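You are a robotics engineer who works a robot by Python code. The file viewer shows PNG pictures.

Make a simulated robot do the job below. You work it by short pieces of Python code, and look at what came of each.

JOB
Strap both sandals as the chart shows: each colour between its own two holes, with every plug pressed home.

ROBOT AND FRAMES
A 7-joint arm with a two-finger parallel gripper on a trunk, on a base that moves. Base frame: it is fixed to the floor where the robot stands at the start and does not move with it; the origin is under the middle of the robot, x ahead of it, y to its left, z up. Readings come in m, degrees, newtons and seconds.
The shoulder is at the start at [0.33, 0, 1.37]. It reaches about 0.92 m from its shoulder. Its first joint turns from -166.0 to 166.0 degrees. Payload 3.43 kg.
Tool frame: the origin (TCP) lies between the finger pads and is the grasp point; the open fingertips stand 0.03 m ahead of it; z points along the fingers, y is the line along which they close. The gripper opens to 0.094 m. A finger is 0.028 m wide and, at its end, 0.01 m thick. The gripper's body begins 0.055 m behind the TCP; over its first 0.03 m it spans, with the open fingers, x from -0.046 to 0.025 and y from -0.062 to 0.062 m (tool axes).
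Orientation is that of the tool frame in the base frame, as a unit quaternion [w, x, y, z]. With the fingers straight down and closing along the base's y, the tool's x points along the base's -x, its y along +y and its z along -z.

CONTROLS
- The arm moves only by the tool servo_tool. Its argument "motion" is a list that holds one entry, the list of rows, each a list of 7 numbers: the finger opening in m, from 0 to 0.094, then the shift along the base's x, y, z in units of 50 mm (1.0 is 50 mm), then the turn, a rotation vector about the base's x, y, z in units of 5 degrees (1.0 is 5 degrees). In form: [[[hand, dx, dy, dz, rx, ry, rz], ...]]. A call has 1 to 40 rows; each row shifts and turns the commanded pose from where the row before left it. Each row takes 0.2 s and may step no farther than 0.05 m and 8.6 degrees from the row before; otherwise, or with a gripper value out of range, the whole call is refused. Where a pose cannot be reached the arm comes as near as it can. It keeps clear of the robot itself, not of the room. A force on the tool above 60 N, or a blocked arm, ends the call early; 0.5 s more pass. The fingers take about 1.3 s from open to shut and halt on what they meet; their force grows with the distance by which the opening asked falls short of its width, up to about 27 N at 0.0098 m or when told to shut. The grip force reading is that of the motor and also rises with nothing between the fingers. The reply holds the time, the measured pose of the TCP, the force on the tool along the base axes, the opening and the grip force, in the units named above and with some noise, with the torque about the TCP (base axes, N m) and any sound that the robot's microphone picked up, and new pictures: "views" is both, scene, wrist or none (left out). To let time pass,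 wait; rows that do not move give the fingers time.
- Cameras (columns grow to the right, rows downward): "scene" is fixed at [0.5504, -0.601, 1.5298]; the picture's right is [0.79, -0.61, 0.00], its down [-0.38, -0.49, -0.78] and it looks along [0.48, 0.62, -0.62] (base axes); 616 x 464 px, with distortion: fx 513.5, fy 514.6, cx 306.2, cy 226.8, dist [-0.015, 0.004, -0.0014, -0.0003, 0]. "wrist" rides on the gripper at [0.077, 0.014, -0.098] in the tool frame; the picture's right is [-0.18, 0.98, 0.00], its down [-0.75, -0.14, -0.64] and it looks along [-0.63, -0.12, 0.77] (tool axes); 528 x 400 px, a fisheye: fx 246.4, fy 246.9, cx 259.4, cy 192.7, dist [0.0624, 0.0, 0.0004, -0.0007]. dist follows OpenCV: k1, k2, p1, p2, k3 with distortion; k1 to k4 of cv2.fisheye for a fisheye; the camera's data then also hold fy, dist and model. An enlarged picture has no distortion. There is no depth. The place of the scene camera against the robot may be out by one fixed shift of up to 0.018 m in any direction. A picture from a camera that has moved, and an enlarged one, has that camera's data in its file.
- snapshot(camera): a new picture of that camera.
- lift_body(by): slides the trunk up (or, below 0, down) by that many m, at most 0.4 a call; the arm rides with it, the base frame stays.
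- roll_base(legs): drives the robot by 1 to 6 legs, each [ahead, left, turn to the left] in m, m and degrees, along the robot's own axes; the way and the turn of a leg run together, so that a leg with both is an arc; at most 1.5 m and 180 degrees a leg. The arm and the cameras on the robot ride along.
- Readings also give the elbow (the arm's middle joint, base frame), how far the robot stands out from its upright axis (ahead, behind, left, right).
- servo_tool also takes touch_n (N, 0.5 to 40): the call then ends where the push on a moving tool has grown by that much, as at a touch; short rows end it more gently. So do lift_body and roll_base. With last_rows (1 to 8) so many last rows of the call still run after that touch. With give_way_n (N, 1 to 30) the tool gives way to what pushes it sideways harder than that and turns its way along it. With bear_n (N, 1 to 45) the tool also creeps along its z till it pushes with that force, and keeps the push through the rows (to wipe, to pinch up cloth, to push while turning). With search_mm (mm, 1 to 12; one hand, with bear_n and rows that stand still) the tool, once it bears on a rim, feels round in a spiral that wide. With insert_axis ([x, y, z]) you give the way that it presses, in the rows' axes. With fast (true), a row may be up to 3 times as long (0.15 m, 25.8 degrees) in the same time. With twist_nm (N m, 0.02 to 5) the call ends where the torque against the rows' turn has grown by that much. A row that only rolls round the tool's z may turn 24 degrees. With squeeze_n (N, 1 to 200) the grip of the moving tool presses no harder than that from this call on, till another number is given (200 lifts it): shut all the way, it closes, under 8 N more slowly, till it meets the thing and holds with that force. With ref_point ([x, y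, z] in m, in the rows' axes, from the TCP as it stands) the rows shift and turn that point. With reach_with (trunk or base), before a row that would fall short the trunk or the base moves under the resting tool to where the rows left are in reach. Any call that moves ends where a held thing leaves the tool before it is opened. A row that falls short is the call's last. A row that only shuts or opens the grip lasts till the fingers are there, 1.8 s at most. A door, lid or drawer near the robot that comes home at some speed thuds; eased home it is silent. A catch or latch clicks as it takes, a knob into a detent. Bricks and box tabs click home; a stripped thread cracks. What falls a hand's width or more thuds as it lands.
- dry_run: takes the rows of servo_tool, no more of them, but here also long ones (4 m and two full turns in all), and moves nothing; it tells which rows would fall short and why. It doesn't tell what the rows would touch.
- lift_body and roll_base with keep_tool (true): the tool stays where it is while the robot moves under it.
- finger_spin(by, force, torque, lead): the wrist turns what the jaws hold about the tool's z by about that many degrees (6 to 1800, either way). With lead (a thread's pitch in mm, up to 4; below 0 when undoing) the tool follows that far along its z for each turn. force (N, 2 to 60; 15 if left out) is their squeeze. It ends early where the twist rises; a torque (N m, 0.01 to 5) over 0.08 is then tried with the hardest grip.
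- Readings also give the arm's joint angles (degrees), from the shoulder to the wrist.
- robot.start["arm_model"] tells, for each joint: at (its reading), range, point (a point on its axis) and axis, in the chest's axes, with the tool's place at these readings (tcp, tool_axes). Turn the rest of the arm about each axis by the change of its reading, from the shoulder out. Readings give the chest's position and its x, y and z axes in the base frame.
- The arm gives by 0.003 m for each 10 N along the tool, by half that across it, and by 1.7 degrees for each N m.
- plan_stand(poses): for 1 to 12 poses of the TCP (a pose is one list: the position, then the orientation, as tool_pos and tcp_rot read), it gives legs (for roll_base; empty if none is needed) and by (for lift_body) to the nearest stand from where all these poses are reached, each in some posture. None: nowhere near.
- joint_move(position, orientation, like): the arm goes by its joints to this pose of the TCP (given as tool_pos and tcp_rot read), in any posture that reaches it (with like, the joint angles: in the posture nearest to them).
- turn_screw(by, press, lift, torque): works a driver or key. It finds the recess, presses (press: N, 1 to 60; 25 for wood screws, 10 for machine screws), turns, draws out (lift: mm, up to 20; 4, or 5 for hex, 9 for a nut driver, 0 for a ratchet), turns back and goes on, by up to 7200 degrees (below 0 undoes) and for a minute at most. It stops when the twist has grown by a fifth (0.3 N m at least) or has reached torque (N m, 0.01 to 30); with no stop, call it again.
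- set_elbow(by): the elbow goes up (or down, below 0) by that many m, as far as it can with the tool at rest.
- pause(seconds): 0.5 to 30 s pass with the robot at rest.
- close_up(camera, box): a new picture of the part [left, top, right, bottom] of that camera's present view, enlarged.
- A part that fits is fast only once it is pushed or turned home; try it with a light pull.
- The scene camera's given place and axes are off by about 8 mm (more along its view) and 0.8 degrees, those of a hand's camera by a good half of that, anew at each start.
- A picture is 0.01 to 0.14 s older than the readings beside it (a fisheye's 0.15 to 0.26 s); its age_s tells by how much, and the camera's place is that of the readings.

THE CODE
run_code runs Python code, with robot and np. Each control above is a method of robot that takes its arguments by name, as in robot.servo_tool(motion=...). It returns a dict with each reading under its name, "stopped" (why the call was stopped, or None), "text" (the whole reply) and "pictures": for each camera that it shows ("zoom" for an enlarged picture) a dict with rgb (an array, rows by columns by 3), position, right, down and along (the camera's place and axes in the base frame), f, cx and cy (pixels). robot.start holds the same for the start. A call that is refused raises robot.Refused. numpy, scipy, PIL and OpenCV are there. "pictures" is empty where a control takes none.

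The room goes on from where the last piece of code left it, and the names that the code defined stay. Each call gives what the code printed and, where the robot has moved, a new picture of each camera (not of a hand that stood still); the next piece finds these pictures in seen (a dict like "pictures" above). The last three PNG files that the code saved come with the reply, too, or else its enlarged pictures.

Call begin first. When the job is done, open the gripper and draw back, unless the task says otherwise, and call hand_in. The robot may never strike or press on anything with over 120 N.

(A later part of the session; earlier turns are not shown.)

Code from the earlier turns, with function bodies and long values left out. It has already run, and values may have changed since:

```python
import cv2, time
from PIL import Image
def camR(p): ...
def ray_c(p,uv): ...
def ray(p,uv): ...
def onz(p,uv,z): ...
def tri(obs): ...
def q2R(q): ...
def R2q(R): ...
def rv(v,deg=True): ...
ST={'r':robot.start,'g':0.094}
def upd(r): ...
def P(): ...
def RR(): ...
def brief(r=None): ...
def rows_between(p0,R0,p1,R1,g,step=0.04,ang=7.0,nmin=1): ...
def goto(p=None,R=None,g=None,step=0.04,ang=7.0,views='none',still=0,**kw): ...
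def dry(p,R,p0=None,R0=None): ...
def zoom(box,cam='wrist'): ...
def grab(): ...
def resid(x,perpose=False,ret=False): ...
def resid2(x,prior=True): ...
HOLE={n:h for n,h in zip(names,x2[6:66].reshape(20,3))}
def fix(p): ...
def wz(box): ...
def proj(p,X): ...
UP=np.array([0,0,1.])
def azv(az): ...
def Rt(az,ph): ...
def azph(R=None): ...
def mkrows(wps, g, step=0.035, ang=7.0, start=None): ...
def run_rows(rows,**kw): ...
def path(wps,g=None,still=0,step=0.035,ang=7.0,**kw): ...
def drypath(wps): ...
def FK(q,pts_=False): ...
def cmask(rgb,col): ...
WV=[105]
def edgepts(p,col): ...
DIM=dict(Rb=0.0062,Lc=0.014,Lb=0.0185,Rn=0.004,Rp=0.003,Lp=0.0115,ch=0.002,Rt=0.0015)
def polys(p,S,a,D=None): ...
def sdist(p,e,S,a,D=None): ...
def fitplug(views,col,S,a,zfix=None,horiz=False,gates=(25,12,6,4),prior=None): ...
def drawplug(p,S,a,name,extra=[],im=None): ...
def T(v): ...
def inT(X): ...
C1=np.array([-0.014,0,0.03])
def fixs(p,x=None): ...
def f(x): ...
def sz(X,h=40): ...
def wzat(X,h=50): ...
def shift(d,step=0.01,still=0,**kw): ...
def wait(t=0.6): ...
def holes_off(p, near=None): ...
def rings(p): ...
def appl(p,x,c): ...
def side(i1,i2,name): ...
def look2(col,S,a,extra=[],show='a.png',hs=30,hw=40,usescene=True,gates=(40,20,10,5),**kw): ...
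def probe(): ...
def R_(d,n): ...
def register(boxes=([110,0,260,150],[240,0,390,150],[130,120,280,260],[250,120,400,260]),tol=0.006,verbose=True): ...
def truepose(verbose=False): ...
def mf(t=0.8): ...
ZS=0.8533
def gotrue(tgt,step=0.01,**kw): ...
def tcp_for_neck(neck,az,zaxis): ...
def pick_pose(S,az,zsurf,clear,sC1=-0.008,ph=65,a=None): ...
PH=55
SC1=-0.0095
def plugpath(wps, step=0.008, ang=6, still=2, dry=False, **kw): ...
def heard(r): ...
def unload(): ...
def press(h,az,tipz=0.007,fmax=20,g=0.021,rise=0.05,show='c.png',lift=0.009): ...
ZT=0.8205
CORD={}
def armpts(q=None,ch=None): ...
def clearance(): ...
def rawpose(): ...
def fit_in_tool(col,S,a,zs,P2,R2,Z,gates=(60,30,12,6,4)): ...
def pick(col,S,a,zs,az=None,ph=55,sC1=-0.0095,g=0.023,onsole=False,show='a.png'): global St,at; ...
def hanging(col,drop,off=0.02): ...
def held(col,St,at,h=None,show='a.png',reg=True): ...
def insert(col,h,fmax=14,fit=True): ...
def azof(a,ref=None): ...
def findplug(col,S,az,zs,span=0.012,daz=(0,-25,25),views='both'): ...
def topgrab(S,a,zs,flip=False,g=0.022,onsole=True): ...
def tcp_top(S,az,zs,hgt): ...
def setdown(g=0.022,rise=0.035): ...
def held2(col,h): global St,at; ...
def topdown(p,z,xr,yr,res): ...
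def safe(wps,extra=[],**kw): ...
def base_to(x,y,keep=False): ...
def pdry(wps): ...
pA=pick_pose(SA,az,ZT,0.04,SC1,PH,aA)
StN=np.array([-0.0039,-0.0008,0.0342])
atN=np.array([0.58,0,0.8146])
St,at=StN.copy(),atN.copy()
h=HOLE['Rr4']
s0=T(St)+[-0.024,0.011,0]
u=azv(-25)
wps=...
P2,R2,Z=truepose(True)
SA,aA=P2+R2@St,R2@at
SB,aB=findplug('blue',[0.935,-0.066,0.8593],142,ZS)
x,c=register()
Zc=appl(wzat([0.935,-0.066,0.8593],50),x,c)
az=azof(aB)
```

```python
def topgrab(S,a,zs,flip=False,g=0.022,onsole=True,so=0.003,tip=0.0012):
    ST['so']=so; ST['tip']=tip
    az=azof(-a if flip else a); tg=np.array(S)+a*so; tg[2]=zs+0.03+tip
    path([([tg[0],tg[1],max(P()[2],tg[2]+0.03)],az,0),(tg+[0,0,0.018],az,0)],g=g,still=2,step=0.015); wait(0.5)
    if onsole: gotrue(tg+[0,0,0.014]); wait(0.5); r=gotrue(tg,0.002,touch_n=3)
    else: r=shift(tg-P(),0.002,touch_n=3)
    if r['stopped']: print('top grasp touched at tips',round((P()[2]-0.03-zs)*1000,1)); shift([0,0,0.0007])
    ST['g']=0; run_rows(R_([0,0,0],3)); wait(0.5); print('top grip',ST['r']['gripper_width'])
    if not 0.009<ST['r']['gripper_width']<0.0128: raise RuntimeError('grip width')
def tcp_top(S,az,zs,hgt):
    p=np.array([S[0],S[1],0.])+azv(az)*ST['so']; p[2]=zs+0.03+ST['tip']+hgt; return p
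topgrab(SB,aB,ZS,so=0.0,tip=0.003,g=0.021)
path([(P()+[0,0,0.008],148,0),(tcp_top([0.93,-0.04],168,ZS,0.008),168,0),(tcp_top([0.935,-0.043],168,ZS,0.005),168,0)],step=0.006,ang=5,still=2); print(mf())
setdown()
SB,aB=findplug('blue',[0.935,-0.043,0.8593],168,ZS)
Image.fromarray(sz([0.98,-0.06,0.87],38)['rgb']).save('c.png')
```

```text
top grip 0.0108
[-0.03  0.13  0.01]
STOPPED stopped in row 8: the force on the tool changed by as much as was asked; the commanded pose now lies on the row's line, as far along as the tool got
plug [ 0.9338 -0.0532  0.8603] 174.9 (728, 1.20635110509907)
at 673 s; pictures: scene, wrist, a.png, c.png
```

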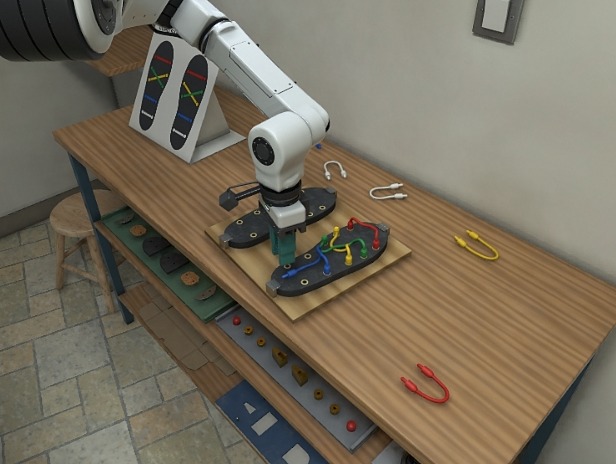

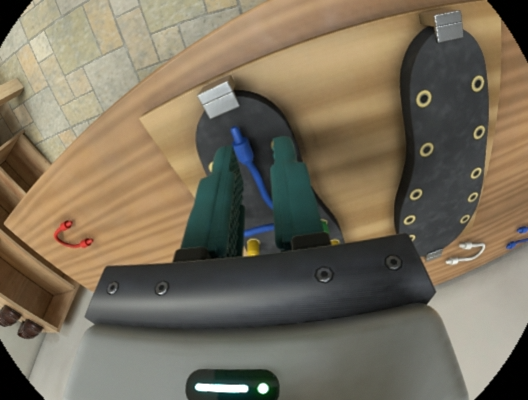

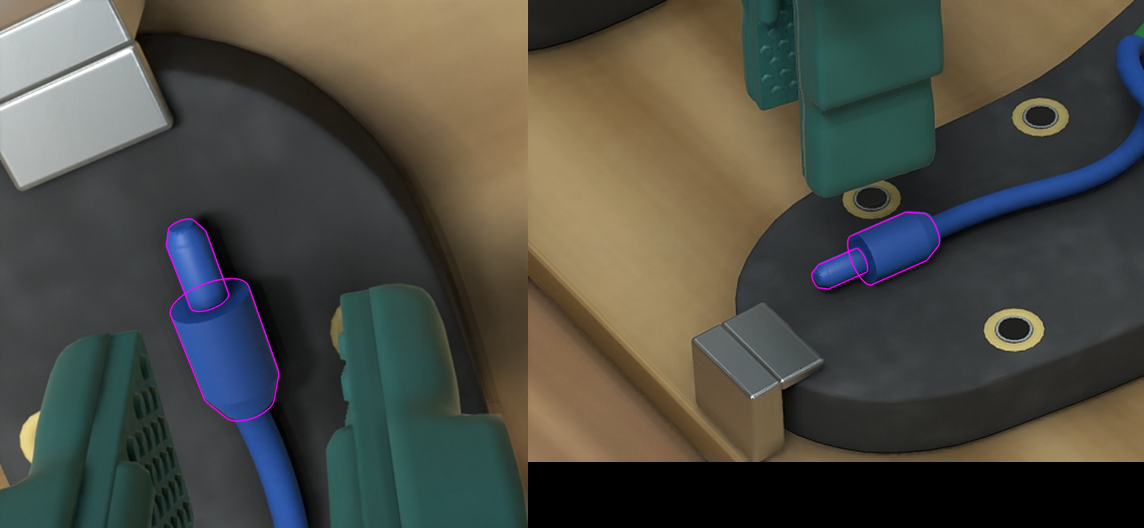

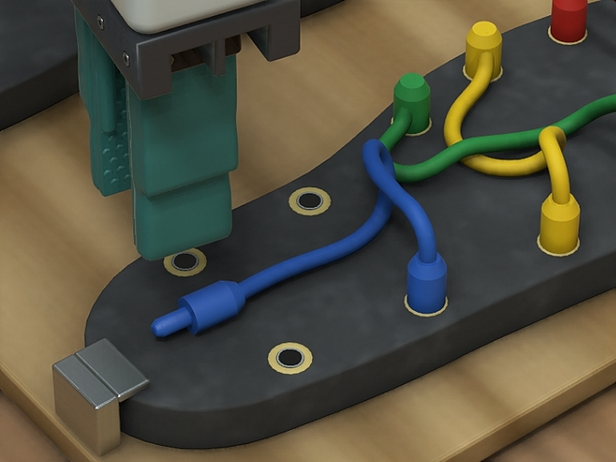

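```python
SB[2]=0.8593
az=azof(aB); pB=pick_pose(SB,az,ZS,0.0,SC1,PH,aB)
safe([(pB+[0,0,0.06],az,20),(pB+[0,0,0.04],az,PH)],[(pB,az,PH)],g=0.023,still=1); brief(); clearance()
pick('blue',SB,aB,ZS,onsole=True,show='b.png'); brief()
Image.fromarray(sz([1.0,-0.06,0.87],50)['rgb']).save('c.png')
```

```text
6 every row is in reach
t 677.3 pos [0.9593, -0.0574, 0.9235] q [-0.463, 0.04, 0.885, 0.02] F [-0.5, 0.3, 0.1] w 0.023 gf 0.2 J [-36.6, 70.1, 127.1, 73.8, -112.0, -95.3, -32.0] stop None
axis clearances: chart 0.341 wall 0.264 table 0.179 elbow [0.96 0.14 1.23] wrist [ 1.13 -0.07  1.04]
hover fit [ 0.936  -0.0526  0.8593] moved [2.2 0.6 0. ] -166.4 (81, 2.100431441384271)
Traceback (most recent call last):
  File "code75", line 4, in <module>
    pick('blue',SB,aB,ZS,onsole=True,show='b.png'); brief()
    ~~~~^^^^^^^^^^^^^^^^^^^^^^^^^^^^^^^^^^^^^^^^^^
  File "code48", line 19, in pick
    Image.fromarray(i1).save(show); raise RuntimeError('bad fit')
                                    ^^^^^^^^^^^^^^^^^^^^^^^^^^^^^
RuntimeError: bad fit
at 679 s; pictures: scene, wrist, b.png
```

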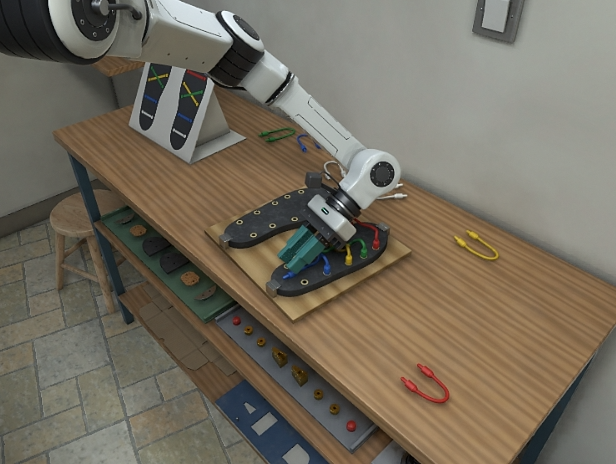

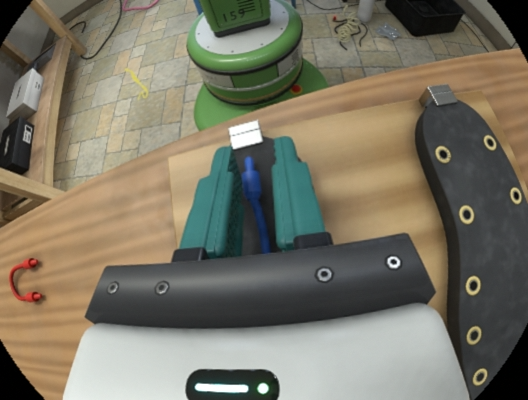

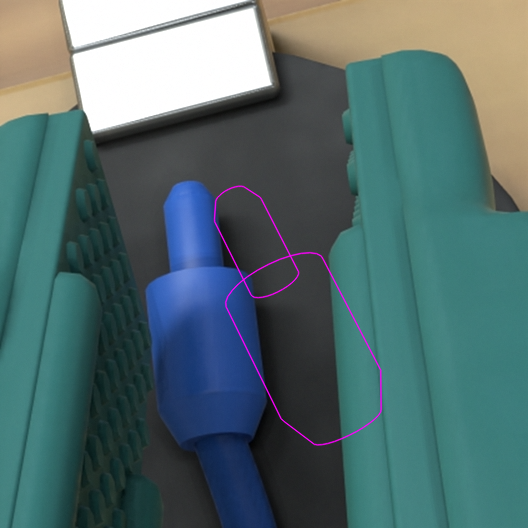

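```python
def fit_in_tool(col,S,a,zs,P2,R2,Z,gates=(40,20,10,6,4)):
    best=None; l=np.cross(UP,a)
    for dl in (0,0.005,-0.005,0.01,-0.01):
        try: r=fitplug([Z],col,S+l*dl,a,zfix=zs+0.006,horiz=True,gates=gates)[:3]
        except Exception: continue
        sc=r[2][0]/(0.5+max(r[2][1],0))
        if best is None or sc>best[0]: best=(sc,r)
        if r[2][0]>400 and r[2][1]<1.5: break
    return best[1]
P2,R2,Z=truepose(True); Z=appl(wzat(SB,42),*ST['reg'])
SB,aB,q=fit_in_tool('blue',SB,aB,ZS,P2,R2,Z); print(SB,azof(aB),q)
pick('blue',SB,aB,ZS,onsole=True,show='b.png',g=0.027); brief()
Image.fromarray(sz([1.0,-0.06,0.87],50)['rgb']).save('c.png')
```

```text
reg: no rings
[ 0.9341 -0.0608  0.8593] 175.38749241116366 (510, 0.8575906382019852)
hover fit [ 0.9347 -0.0606  0.8593] moved [ 0.7  0.2 -0. ] 175.2 (583, 0.8381413743044874)
STOPPED stopped in row 10: the force on the tool changed by as much as was asked; the commanded pose now lies on the row's line, as far along as the tool got
C1 height at touch -3.1 True
touch fit s(C1) -8.4 lateral -0.9 (623, 1.107513633187869)
Traceback (most recent call last):
  File "code76", line 12, in <module>
    pick('blue',SB,aB,ZS,onsole=True,show='b.png',g=0.027); brief()
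    ~~~~^^^^^^^^^^^^^^^^^^^^^^^^^^^^^^^^^^^^^^^^^^^^^^^^^^
  File "code48", line 32, in pick
    side(i1,drawplug(Z,S2,a2,None),show); raise RuntimeError('not down')
                                          ^^^^^^^^^^^^^^^^^^^^^^^^^^^^^^
RuntimeError: not down
at 685 s; pictures: scene, wrist, b.png
```

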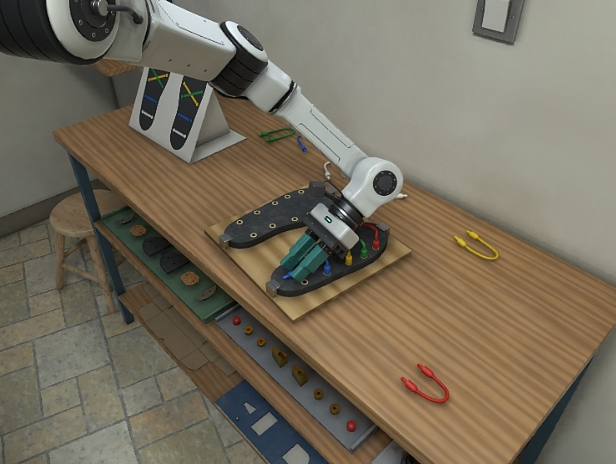

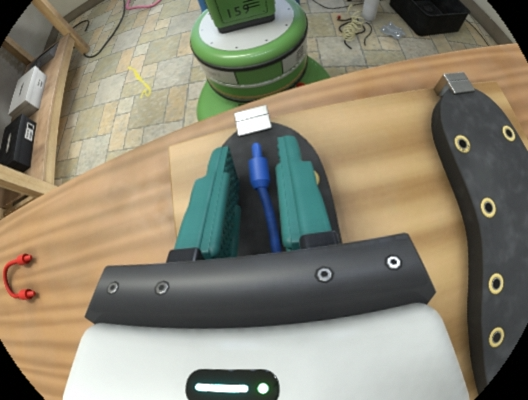

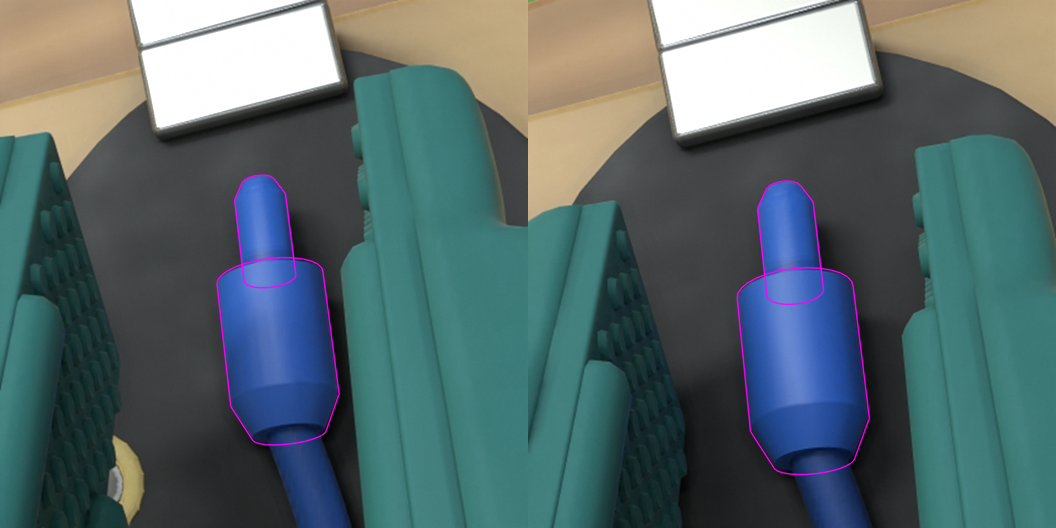

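```python
shift([0,0,0.0007]); ST['g']=0; run_rows(R_([0,0,0],4)); wait(0.5); brief()
St,at=StN.copy(),atN.copy()
h=HOLE['Rl4']
wps=[(T(St)+[0.0,0,0.03],175,55),([0.96,-0.03,ZS+0.075],140,30),([0.995,-0.015,ZS+0.09],95,-10),([0.998,-0.022,ZS+0.06],92,-35)]
pdry(wps+[(h,92,-35)]); plugpath(wps); print(mf())
Image.fromarray(sz([1.0,-0.05,0.89],45)['rgb']).save('b.png')
plugpath([(h+[0,0.002,0.04],92,-35),(h+[0,0,0.022],92,-35)]); wait(0.5); brief()
P2,R2,Z=truepose(True); SA,aA=P2+R2@St,R2@at; print((SA+aA*DIM['Lp']-h)*1000)
side(drawplug(Z,SA,aA,None,[h]),drawplug(sz([1.0,-0.05,0.87],36),SA,aA,None,[h]),'c.png')
```

```text
t 687.7 pos [0.9611, -0.0619, 0.8833] q [-0.461, 0.038, 0.886, 0.019] F [-0.2, -0.7, 0.1] w 0.0106 gf 27.1 J [-33.6, 66.0, 128.2, 66.1, -111.3, -93.7, -28.6] stop None
13 every row is in reach
[-0.05 -0.12 -0.39]
t 697.4 pos [0.9986, -0.0104, 0.9002] q [0.215, 0.662, 0.687, -0.208] F [0.2, 0.9, -0.6] w 0.0106 gf 26.6 J [-82.5, 63.9, 122.6, 98.2, -94.1, -51.3, 77.2] stop None
reg ['Rl4', 'Rl5', 'Rr5'] [ 0.08  0.06 -0.07 -0.27  0.23  1.45] rms 0.025
[ 1.2721 -0.4184 10.5763]
at 697 s; pictures: scene, wrist, b.png, c.png
```

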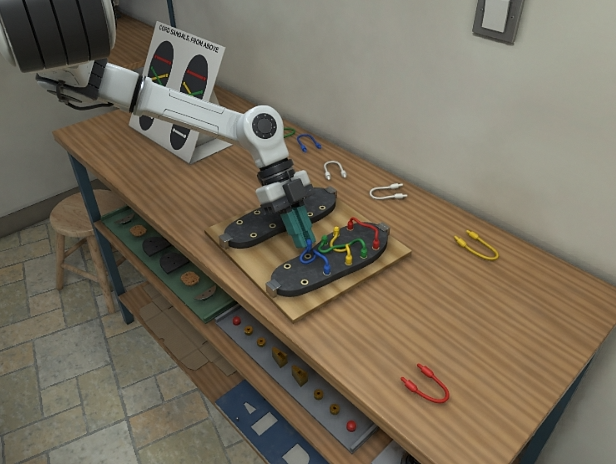

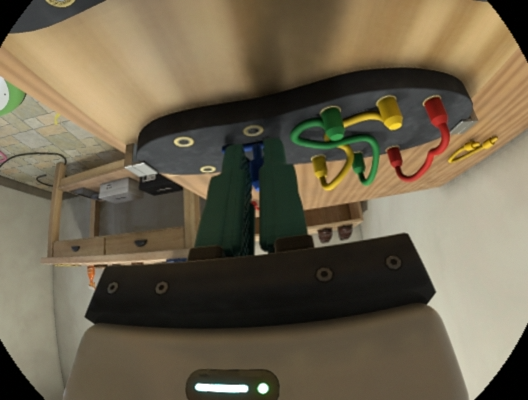

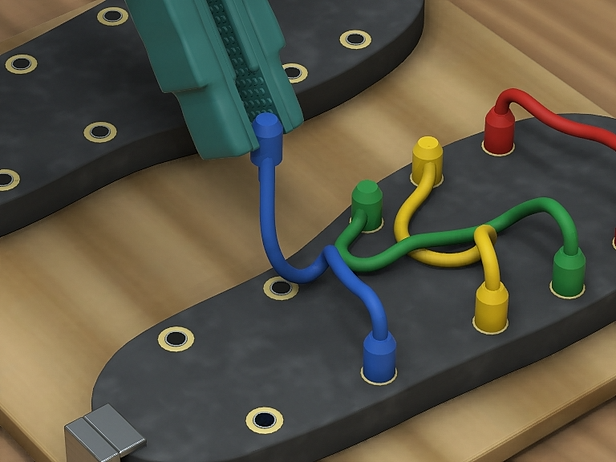

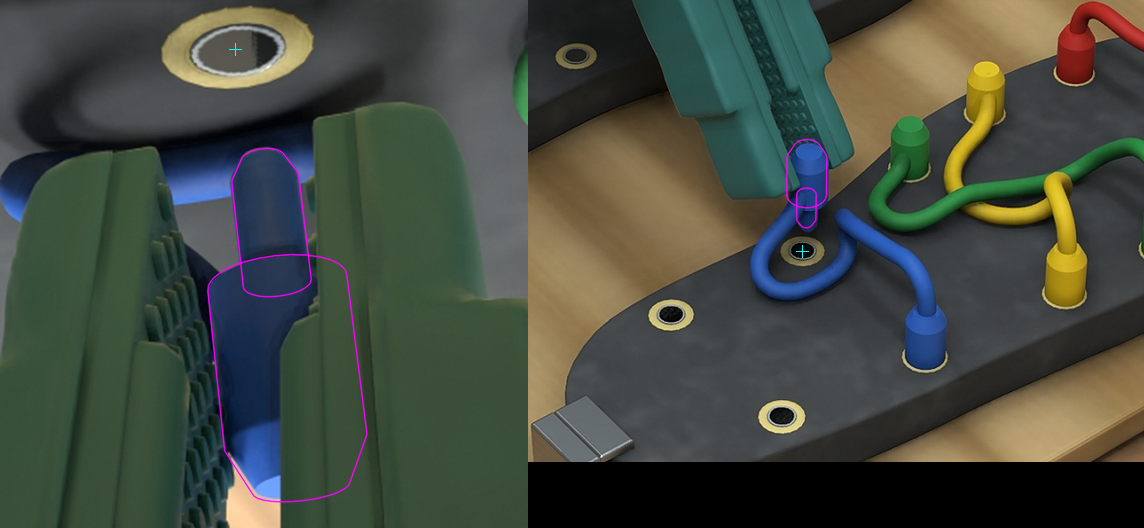

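```python
insert('blue',h,fit=False,fmax=12.5)
press(h,92,tipz=0.0095,fmax=16.5,rise=0.07)
```

```text
tip [ 1.3 -0.4 10.6] rings 3
tip [ 0.2 -0.7  2. ] rings 1
insert (F,depth) [(0.6, 1.6), (2.4, 1.9), (4.9, 3.9), (5.7, 6.6), (8.3, 6.5), (10.7, 7.8), (11.2, 8.4), (16.9, 8.9)] [] F [-2.35 -0.35 16.94]
!! heard: snap
press w 0.0105 (F,travel) [(6.8, 1.1), (9.6, 1.4), (9.8, 3.3), (13.4, 3.3), (19.2, 3.7)] ['heard: snap'] tips at 5.8
at 730 s; pictures: scene, wrist, a.png, b.png, c.png
```

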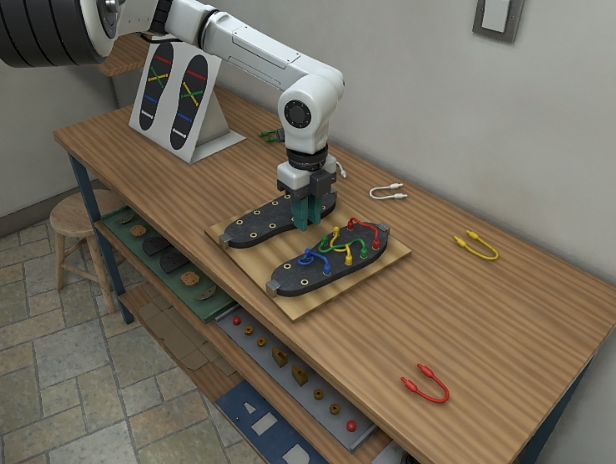

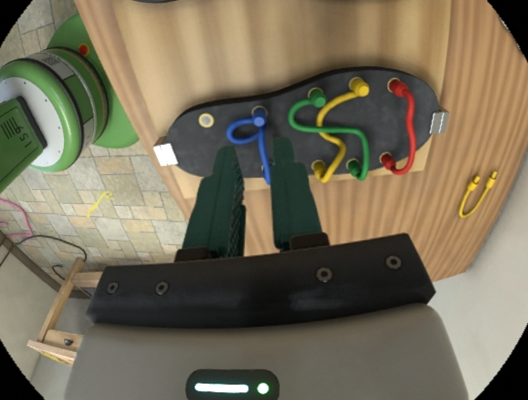

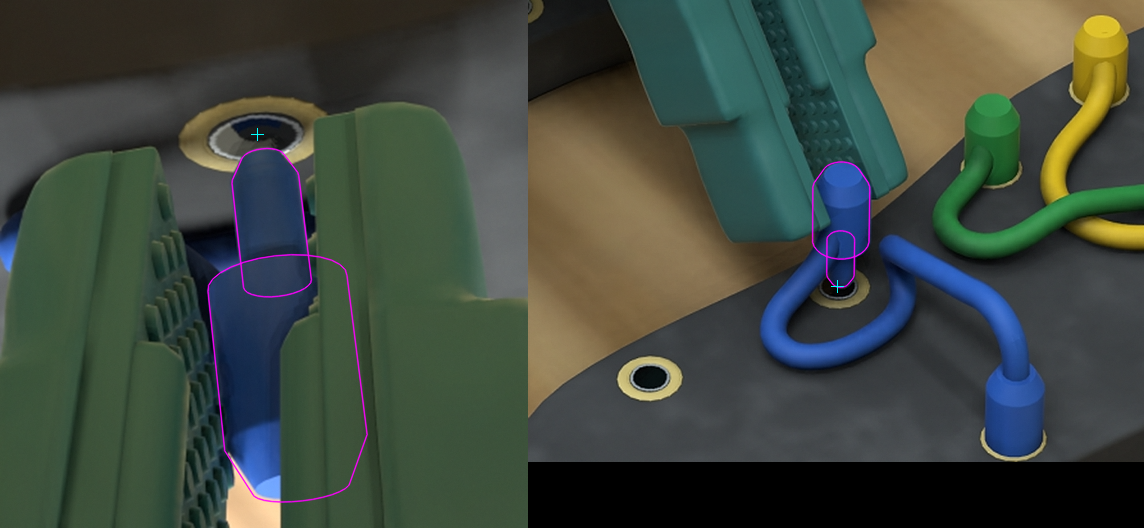

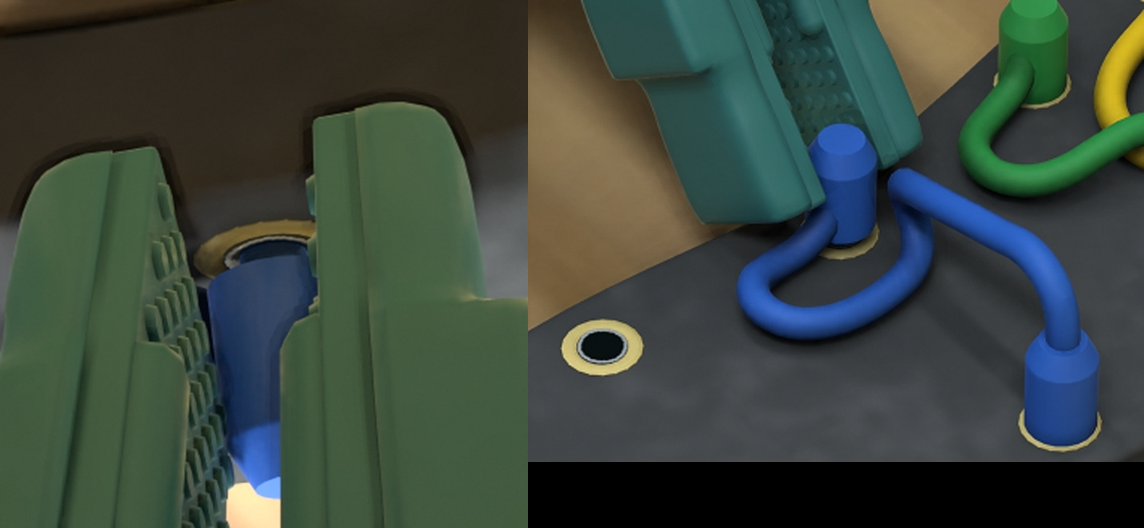

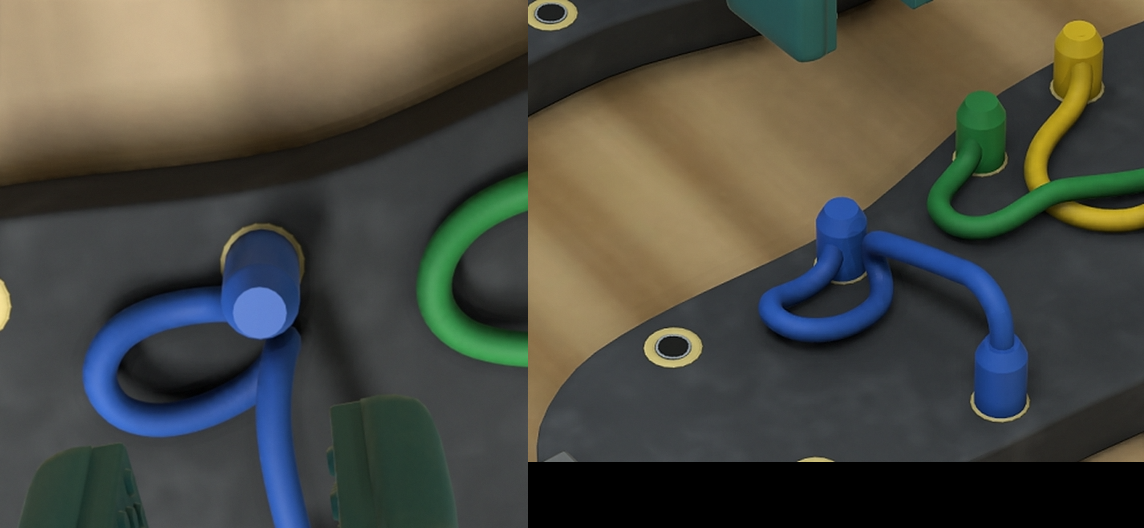

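```python
safe([([1.05,0.0,1.0],60,0),([1.22,0.06,0.99],-33,25)],g=0.024,still=2); brief(); clearance()
SA,aA=CORD['W1'][1]; az=-33
pA=pick_pose(SA,az,ZT,0.04,SC1,PH,aA)
safe([(pA+[0,0,0.03],az,PH)],[(pA-[0,0,0.04],az,PH)],still=2); brief(); clearance()
Image.fromarray(sz(SA,45)['rgb']).save('b.png')
```

```text
10 would fall short: row 10 (row 10: joint 7 at its end (1 is at the shoulder); short by 0.017 m and 9.0 degrees; another posture of the arm reaches the last pose; with reach_with the robot looks for a place from which the rows are in reach)
Traceback (most recent call last):
  File "code79", line 1, in <module>
    safe([([1.05,0.0,1.0],60,0),([1.22,0.06,0.99],-33,25)],g=0.024,still=2); brief(); clearance()
    ~~~~^^^^^^^^^^^^^^^^^^^^^^^^^^^^^^^^^^^^^^^^^^^^^^^^^^^^^^^^^^^^^^^^^^^
  File "code62", line 3, in safe
    if 'every row' not in d['text']: raise RuntimeError('not in reach')
                                     ^^^^^^^^^^^^^^^^^^^^^^^^^^^^^^^^^^
RuntimeError: not in reach
at 730 s; pictures: scene, wrist
```

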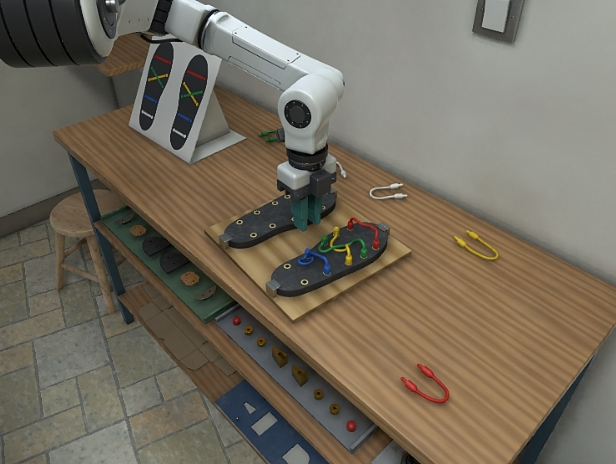

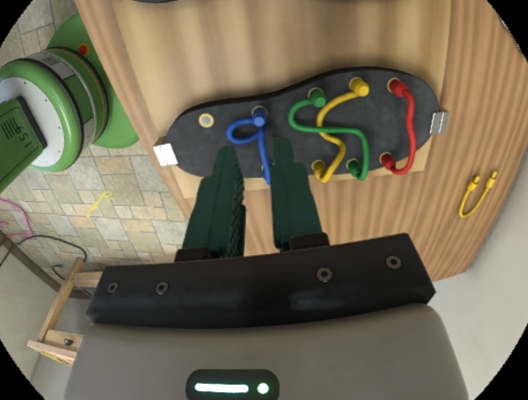

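```python
SA,aA=CORD['W1'][1]
for S_,a_,az in ((*CORD['W1'][1],-33),(*CORD['W1'][0],-21)):
    pA=pick_pose(S_,az,ZT,0.04,SC1,PH,a_)
    drypath([([1.05,0.0,1.0],60,0),([1.2,0.04,0.99],20,55),(pA+[0,0,0.03],az,PH),(pA-[0,0,0.04],az,PH)])
```

```text
13 every row is in reach
12 every row is in reach
at 730 s; pictures: scene, wrist
```

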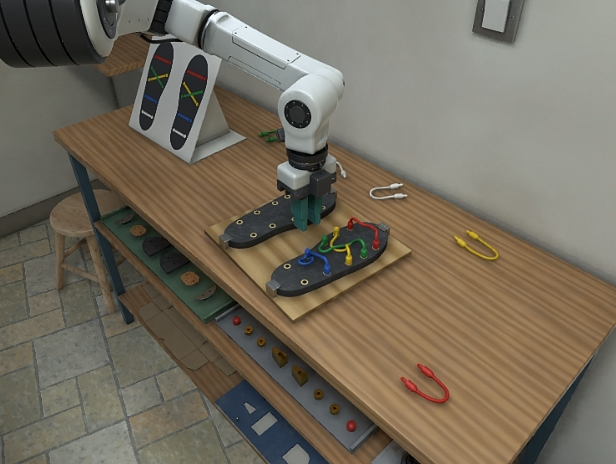

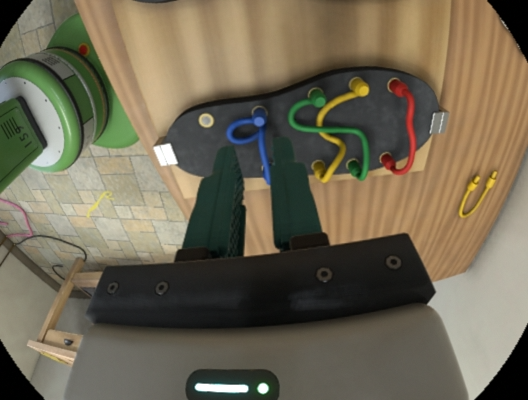

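```python
import inspect
def pick(col,S,a,zs,az=None,ph=55,sC1=-0.0095,g=0.024,onsole=False,show='a.png',tol=0.012):
    global St,at
    pose=rawpose
    az0=azph()[0]; fixaz=az is not None
    az=azof(a,az0) if az is None else az
    path([(pick_pose(S,az,zs,0.017,sC1,ph,a),az,ph)],g=g,step=0.012,still=2)
    wait(0.5); P2,R2,Z=pose(); Z=wzat(S,42); zb=zs-0.0012
    S1,a1,q=fit_in_tool(col,S,a,zb,P2,R2,Z); i1=drawplug(Z,S1,a1,None)
    print('hover fit',S1,'moved',((S1-S)*1000).round(1),round(azof(a1,az0),1),q)
    if q[0]<150 or q[1]>2.2 or np.linalg.norm(S1-S)>tol or abs(azof(a1,az)-az)>25:
        Image.fromarray(i1).save(show); raise RuntimeError('bad fit')
    if not fixaz: az=azof(a1,az0)
    d=pick_pose(S1,az,zb,0.013,sC1,ph,a1)-P2
    path([(P()+d,az,ph)],still=1); wait(0.5); P2,R2,Z=pose()
    S1,a1,q=fit_in_tool(col,S1,a1,zb,P2,R2,wzat(S1,42))
    d=pick_pose(S1,az,zb,0.006,sC1,ph,a1)-P2
    shift([d[0],d[1],0]); shift([0,0,d[2]],0.002,touch_n=3); r=shift([0,0,-0.012],0.001,touch_n=2.5); wait(0.5)
    for k in range(3):
        P2,R2,Z=pose(); e=(P2+R2@C1)[2]-zs; zs2=zs+e+0.0002
        S2,a2,q=fit_in_tool(col,S1,a1,zs2,P2,R2,Z,gates=(30,12,6,4))
        s_now=((P2+R2@C1)-S2)@a2; lat=(R2.T@(S2-a2*0.009-P2))[1]
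        print('touch',r['stopped'] is not None,'C1 height',round(e*1000,1),'s(C1)',round(s_now*1000,1),'lateral',round(lat*1000,1),'yaw',round(azof(a2,az)-az,1),q)
        if not -0.0045<e<0.0015 or q[1]>2.2 or q[0]<150 or r['stopped'] is None:
            side(i1,drawplug(Z,S2,a2,None),show); raise RuntimeError('not down')
        corr=a2*(sC1-s_now)+R2[:,1]*(lat+0.0004)
        if (abs(sC1-s_now)<0.001 and abs(lat)<0.002) or k==2: break
        shift([0,0,0.0025]); shift([corr[0],corr[1],0]); r=shift([0,0,-0.007],0.001,touch_n=2.5); wait(0.5); S1,a1=S2,a2
    i2=drawplug(Z,S2,a2,None)
    St=R2.T@(S2-P2); at=R2.T@a2; St[1]=-0.0008; at[1]=0; at/=np.linalg.norm(at)
    shift([0,0,0.0007]); ST['g']=0; run_rows(R_([0,0,0],4)); wait(0.5)
    St=St-R2.T@UP*0.0003
    print('grip',ST['r']['gripper_width'],St,at)
    P2,R2,Z=pose(); side(i2,drawplug(Z,P2+R2@St,R2@at,None),show)
    if not 0.009<ST['r']['gripper_width']<0.0125: raise RuntimeError('grip width')
SA,aA=CORD['W1'][1]; az=-33; pA=pick_pose(SA,az,ZT,0.04,SC1,PH,aA)
safe([([1.05,0.0,1.0],60,0),([1.2,0.04,0.99],20,55),(pA+[0,0,0.03],az,PH)],g=0.024,still=2); brief(); clearance()
pick('white',SA,aA,ZT)
```

```text
12 every row is in reach
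t 735.1 pos [1.295, 0.0374, 0.9179] q [0.13, 0.851, -0.255, 0.44] F [0.5, 0.2, 0.3] w 0.0238 gf 0.2 J [-47.9, 79.1, 124.3, 76.8, 19.8, -0.6, 74.1] stop None
axis clearances: chart 0.289 wall 0.187 table 0.174 elbow [0.93 0.21 1.28] wrist [1.16 0.13 1.04]
hover fit [1.3195 0.0208 0.8253] moved [ 0.7 -1.4 -1.2] -31.7 (358, 2.207834896428934)
Traceback (most recent call last):
  File "code81", line 38, in <module>
    pick('white',SA,aA,ZT)
    ~~~~^^^^^^^^^^^^^^^^^^
  File "code81", line 12, in pick
    Image.fromarray(i1).save(show); raise RuntimeError('bad fit')
                                    ^^^^^^^^^^^^^^^^^^^^^^^^^^^^^
RuntimeError: bad fit
at 737 s; pictures: scene, wrist, a.png
```

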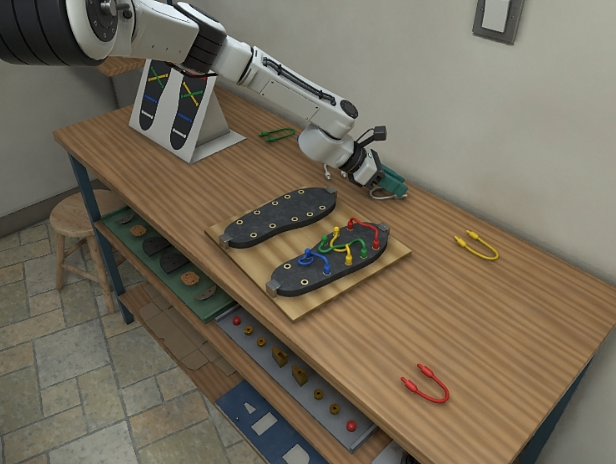

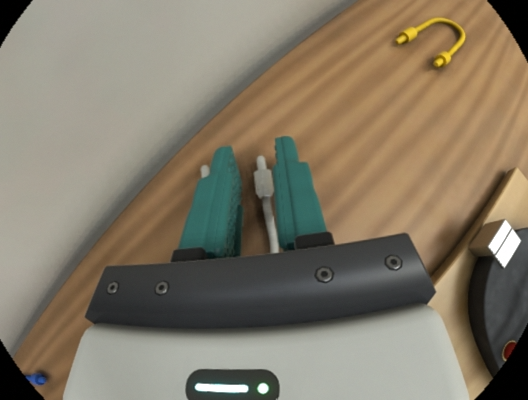

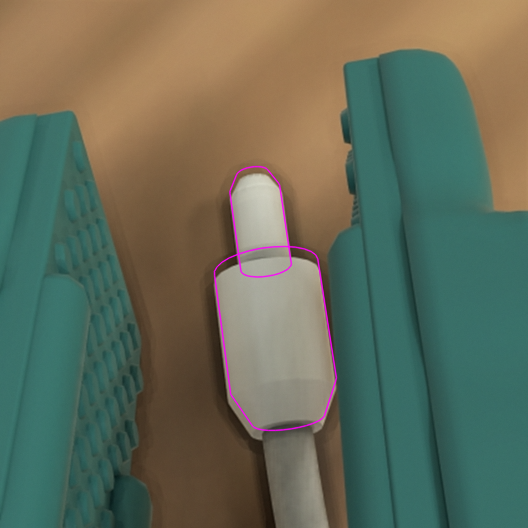

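```python
Z=wzat(SA,42); hsv=cv2.cvtColor(cv2.GaussianBlur(Z['rgb'],(0,0),0.8),cv2.COLOR_RGB2HSV)
print(hsv[330,200:345:6].T); print(hsv[160:200:3,255].T)
WS=[80]; WV[0]=70
_cm=cmask
def cmask(rgb,col):
    if col!='white': return _cm(rgb,col)
    h,s,v=[c.astype(int) for c in cv2.split(cv2.cvtColor(cv2.GaussianBlur(rgb,(0,0),0.8),cv2.COLOR_RGB2HSV))]
    m=(s<WS[0])&(v>WV[0])
    return cv2.morphologyEx(m.astype(np.uint8),cv2.MORPH_OPEN,np.ones((5,5),np.uint8))
P2,R2,_=rawpose(); S1,a1,q=fit_in_tool('white',SA,aA,ZT-0.0012,P2,R2,Z); print(S1,q)
side(drawplug(Z,S1,a1,None),np.dstack([cmask(Z['rgb'],'white')*255]*3),'a.png')
```

```text
[[ 15  15  15  16  21  22  24  25  28  30  33  32  30  30  26  28  26  26  23  22  20  18  39  84  85]
 [116 117 125 102  41  33  32  29  26  22  20  22  24  24  29  29  34  35  36  42  52  69  46 100 108]
 [ 86  76  53  60 143 149 150 150 149 151 154 153 150 151 150 150 152 153 155 152 147 145  55  74  80]]
[[ 15  15  15  16  17  24  28  30  28  32  30  30  30  30]
 [118 117 120 117  98  30  21  20  18  20  19  19  19  19]
 [136 135 125 122 122 179 194 194 197 191 192 191 190 188]]
[1.3186 0.0215 0.8254] (595, 1.3037299293941553)
at 737 s; pictures: a.png
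```

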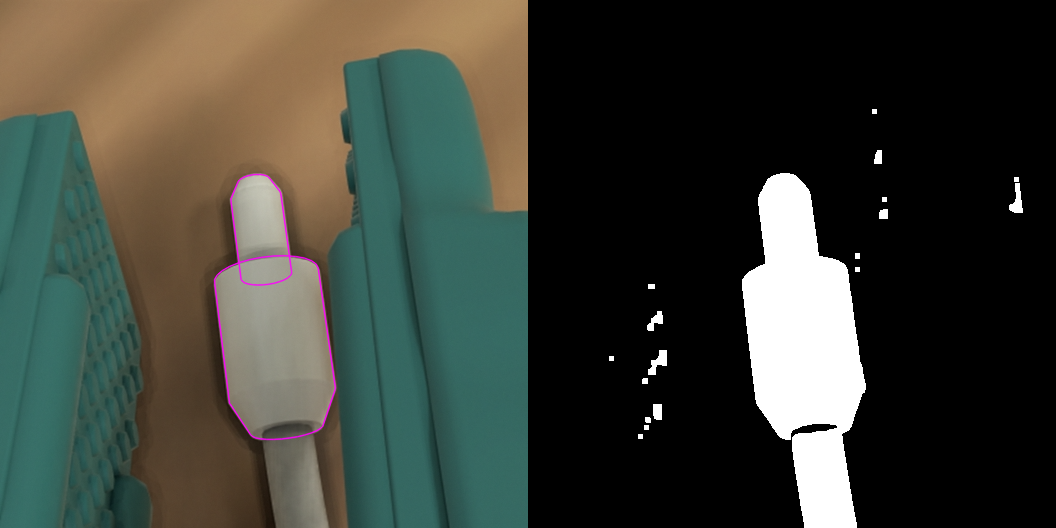

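```python
pick('white',SA,aA,ZT,show='b.png')
h=HOLE['Rr5']
wps=[(P()+[-0.01,0,0.13],-32,55),([1.18,0.02,1.03],25,50),([1.05,0.0,1.03],90,0),([0.96,0.0,1.0],180,-20),([0.94,-0.02,0.985],235,-35)]
safe(wps,[(h+[-0.005,-0.02,0.03],255,-35)],still=3); brief(); wait(2)
SB,aB=hanging('white',0.07); print(SB+aB*DIM['Lp'])
```

```text
hover fit [1.3182 0.0218 0.8253] moved [-0.6 -0.5 -1.2] -32.4 (456, 1.0706041463233038)
STOPPED stopped in row 8: the force on the tool changed by as much as was asked; the commanded pose now lies on the row's line, as far along as the tool got
touch True C1 height -0.8 s(C1) -8.3 lateral 0.8 yaw -0.0 (606, 1.2629536709100302)
STOPPED stopped in row 5: the force on the tool changed by as much as was asked; the commanded pose now lies on the row's line, as far along as the tool got
touch True C1 height -1.1 s(C1) -10.3 lateral -0.8 yaw -0.3 (655, 1.2364237193648093)
grip 0.0107 [-0.0033 -0.0008  0.0351] [0.5744 0.     0.8186]
27 would fall short: row 2, 26, 27 (row 2: the arm would meet the robot's body; short by 0.012 m and 0.0 degrees; another posture of the arm reaches the last pose; with reach_with the robot looks for a place from which the rows are in reach)
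Traceback (most recent call last):
  File "code83", line 4, in <module>
    safe(wps,[(h+[-0.005,-0.02,0.03],255,-35)],still=3); brief(); wait(2)
    ~~~~^^^^^^^^^^^^^^^^^^^^^^^^^^^^^^^^^^^^^^^^^^^^^^^
  File "code62", line 3, in safe
    if 'every row' not in d['text']: raise RuntimeError('not in reach')
                                     ^^^^^^^^^^^^^^^^^^^^^^^^^^^^^^^^^^
RuntimeError: not in reach
at 750 s; pictures: scene, wrist, b.png
```

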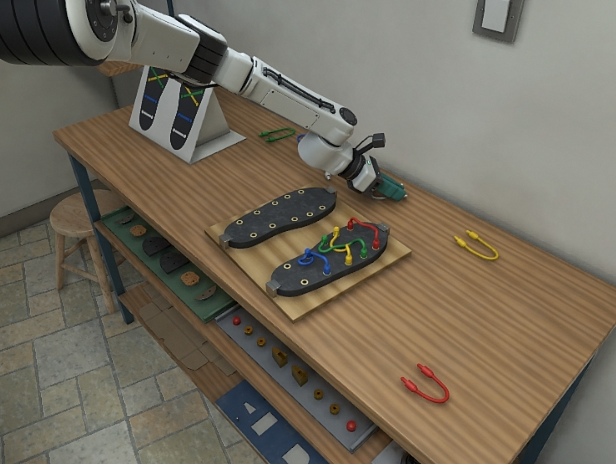

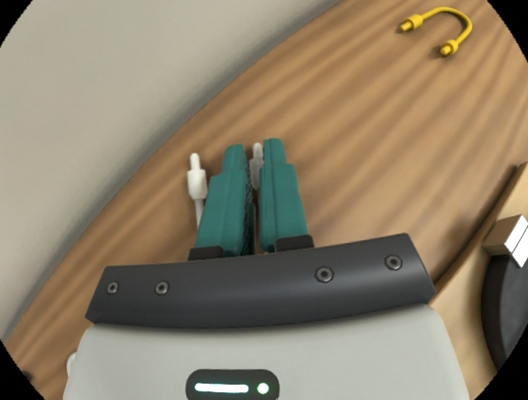

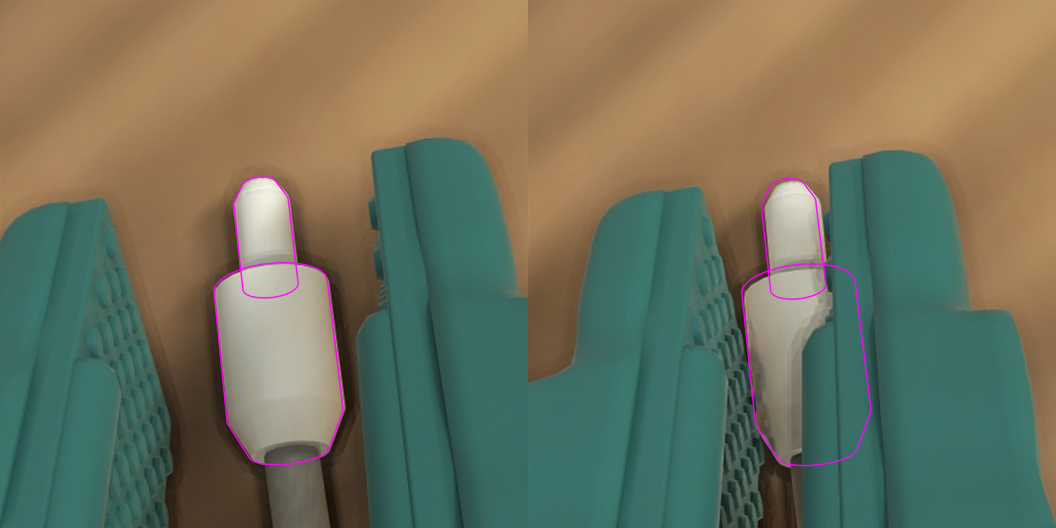

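```python
brief()
p0=P()
for w in ([(p0+[0,0,0.04],-32,55)],[(p0+[0,0,0.03],-25,55),(p0+[-0.02,-0.02,0.13],0,55)],[(p0+[0,0,0.03],-25,58),(p0+[-0.04,-0.04,0.13],10,60),([1.15,0.0,1.03],40,45),([1.05,0.0,1.03],90,0),([0.96,0.0,1.0],180,-20),([0.94,-0.03,0.985],215,-35),(h+[-0.005,-0.02,0.03],250,-35)]):
    drypath(w)
```

```text
t 749.6 pos [1.295, 0.0356, 0.8492] q [0.133, 0.852, -0.246, 0.442] F [0.4, 0.2, -0.2] w 0.0107 gf 26.6 J [-47.0, 66.7, 117.7, 64.4, 27.9, 4.9, 76.8] stop None
1 every row is in reach
3 every row is in reach
25 would fall short: row 25 (row 25: joint 3, 6 at its end (1 is at the shoulder); short by 0.029 m and 8.0 degrees; another posture of the arm reaches the last pose; with reach_with the robot looks for a place from which the rows are in reach)
at 750 s; pictures: scene, wrist
```

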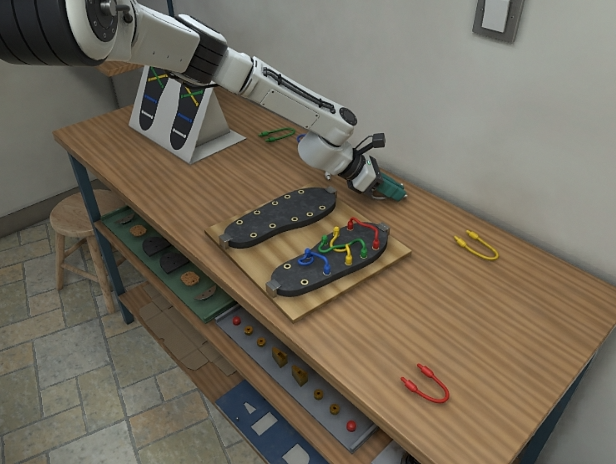

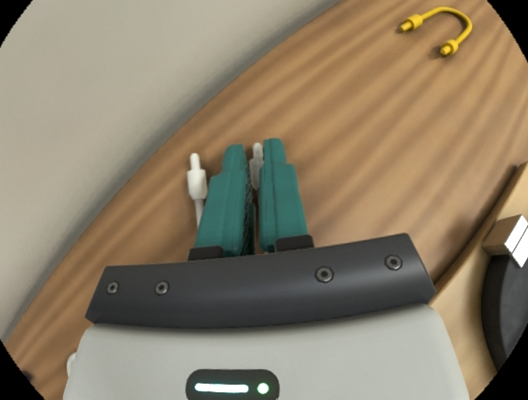

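```python
safe([(p0+[0,0,0.03],-25,58),(p0+[-0.02,-0.04,0.18],10,60),([1.15,0.0,1.05],40,45),([1.05,0.02,1.04],90,0),([0.96,0.0,1.01],180,-20),([0.94,-0.01,0.99],205,-35)],still=3); brief()
base_to(0.28,-0.08,True)
for az in (235,250,265): drypath([([0.94,-0.03,0.95],az-15,-35),(h+Rt(az,-35)@-St,az,-35)])
wait(1.5); SB,aB=hanging('white',0.07); print(SB+aB*DIM['Lp'])
```

```text
22 every row is in reach
t 759.2 pos [0.9421, -0.0087, 0.9913] q [0.294, -0.206, 0.931, 0.067] F [-0.1, 0.2, 0.5] w 0.0107 gf 26.7 J [-83.8, 57.0, 122.1, 146.7, -10.7, -101.7, -85.2] stop None
base [0.2808, -0.0768, -0.0] None
t 761.4 pos [0.9419, -0.008, 0.9916] q [0.294, -0.206, 0.931, 0.067] F [0.3, -0.8, -0.2] w 0.0107 gf 27.0 J [-84.7, 61.5, 114.1, 138.2, -19.0, -91.3, -80.1] stop None
4 every row is in reach
5 every row is in reach
6 every row is in reach
hang offset [ 26.4   6.7 -91.7] [ 0.1298 -0.1967 -0.9718] (443, 1.0845347966625885)
[0.991  0.006  0.8616]
at 763 s; pictures: scene, wrist, a.png
```

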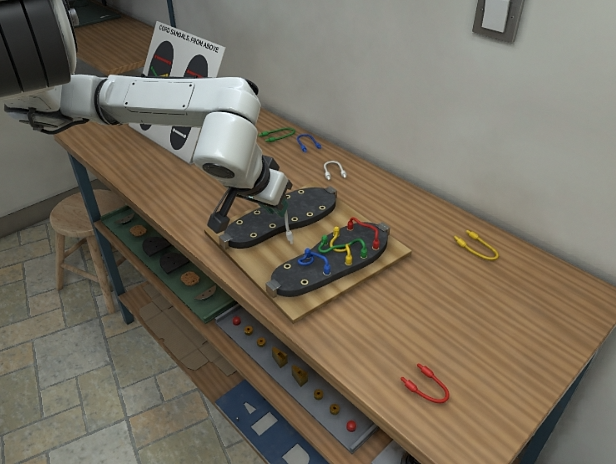

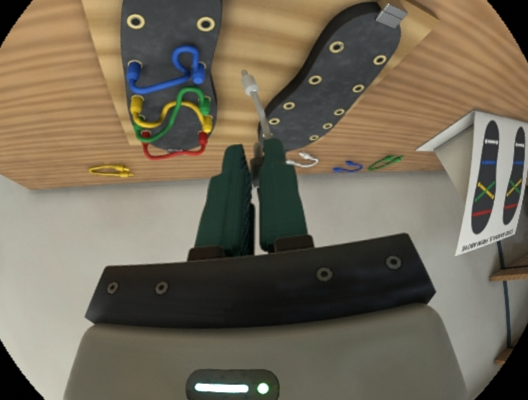

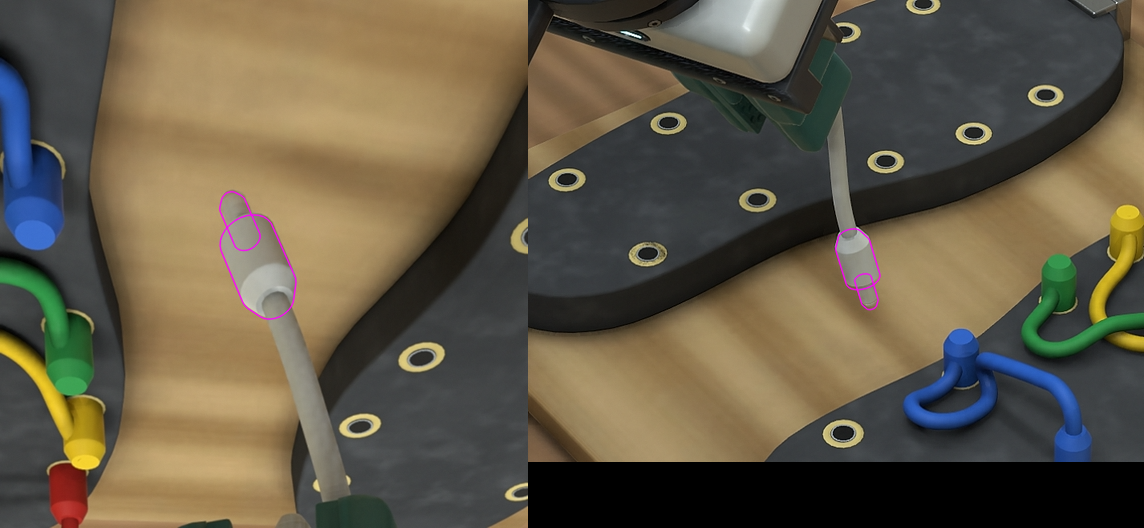

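```python
x,c=register(); Xc=np.array([0.888,0.175,0.833])
Zc=appl(wzat(Xc,25),x,c); Zs=sz(Xc,18)
side(Zc['rgb'],Zs['rgb'],'a.png')
```

```text
reg ['Ll1', 'Ll2', 'Ll3', 'Ll4', 'Ll5', 'Lr2', 'Lr3', 'Lr4', 'Lr5', 'Rl5', 'Rr5'] [-0.03 -0.02 -0.01  1.82  0.73  0.12] rms 0.032
at 763 s; pictures: a.png
```

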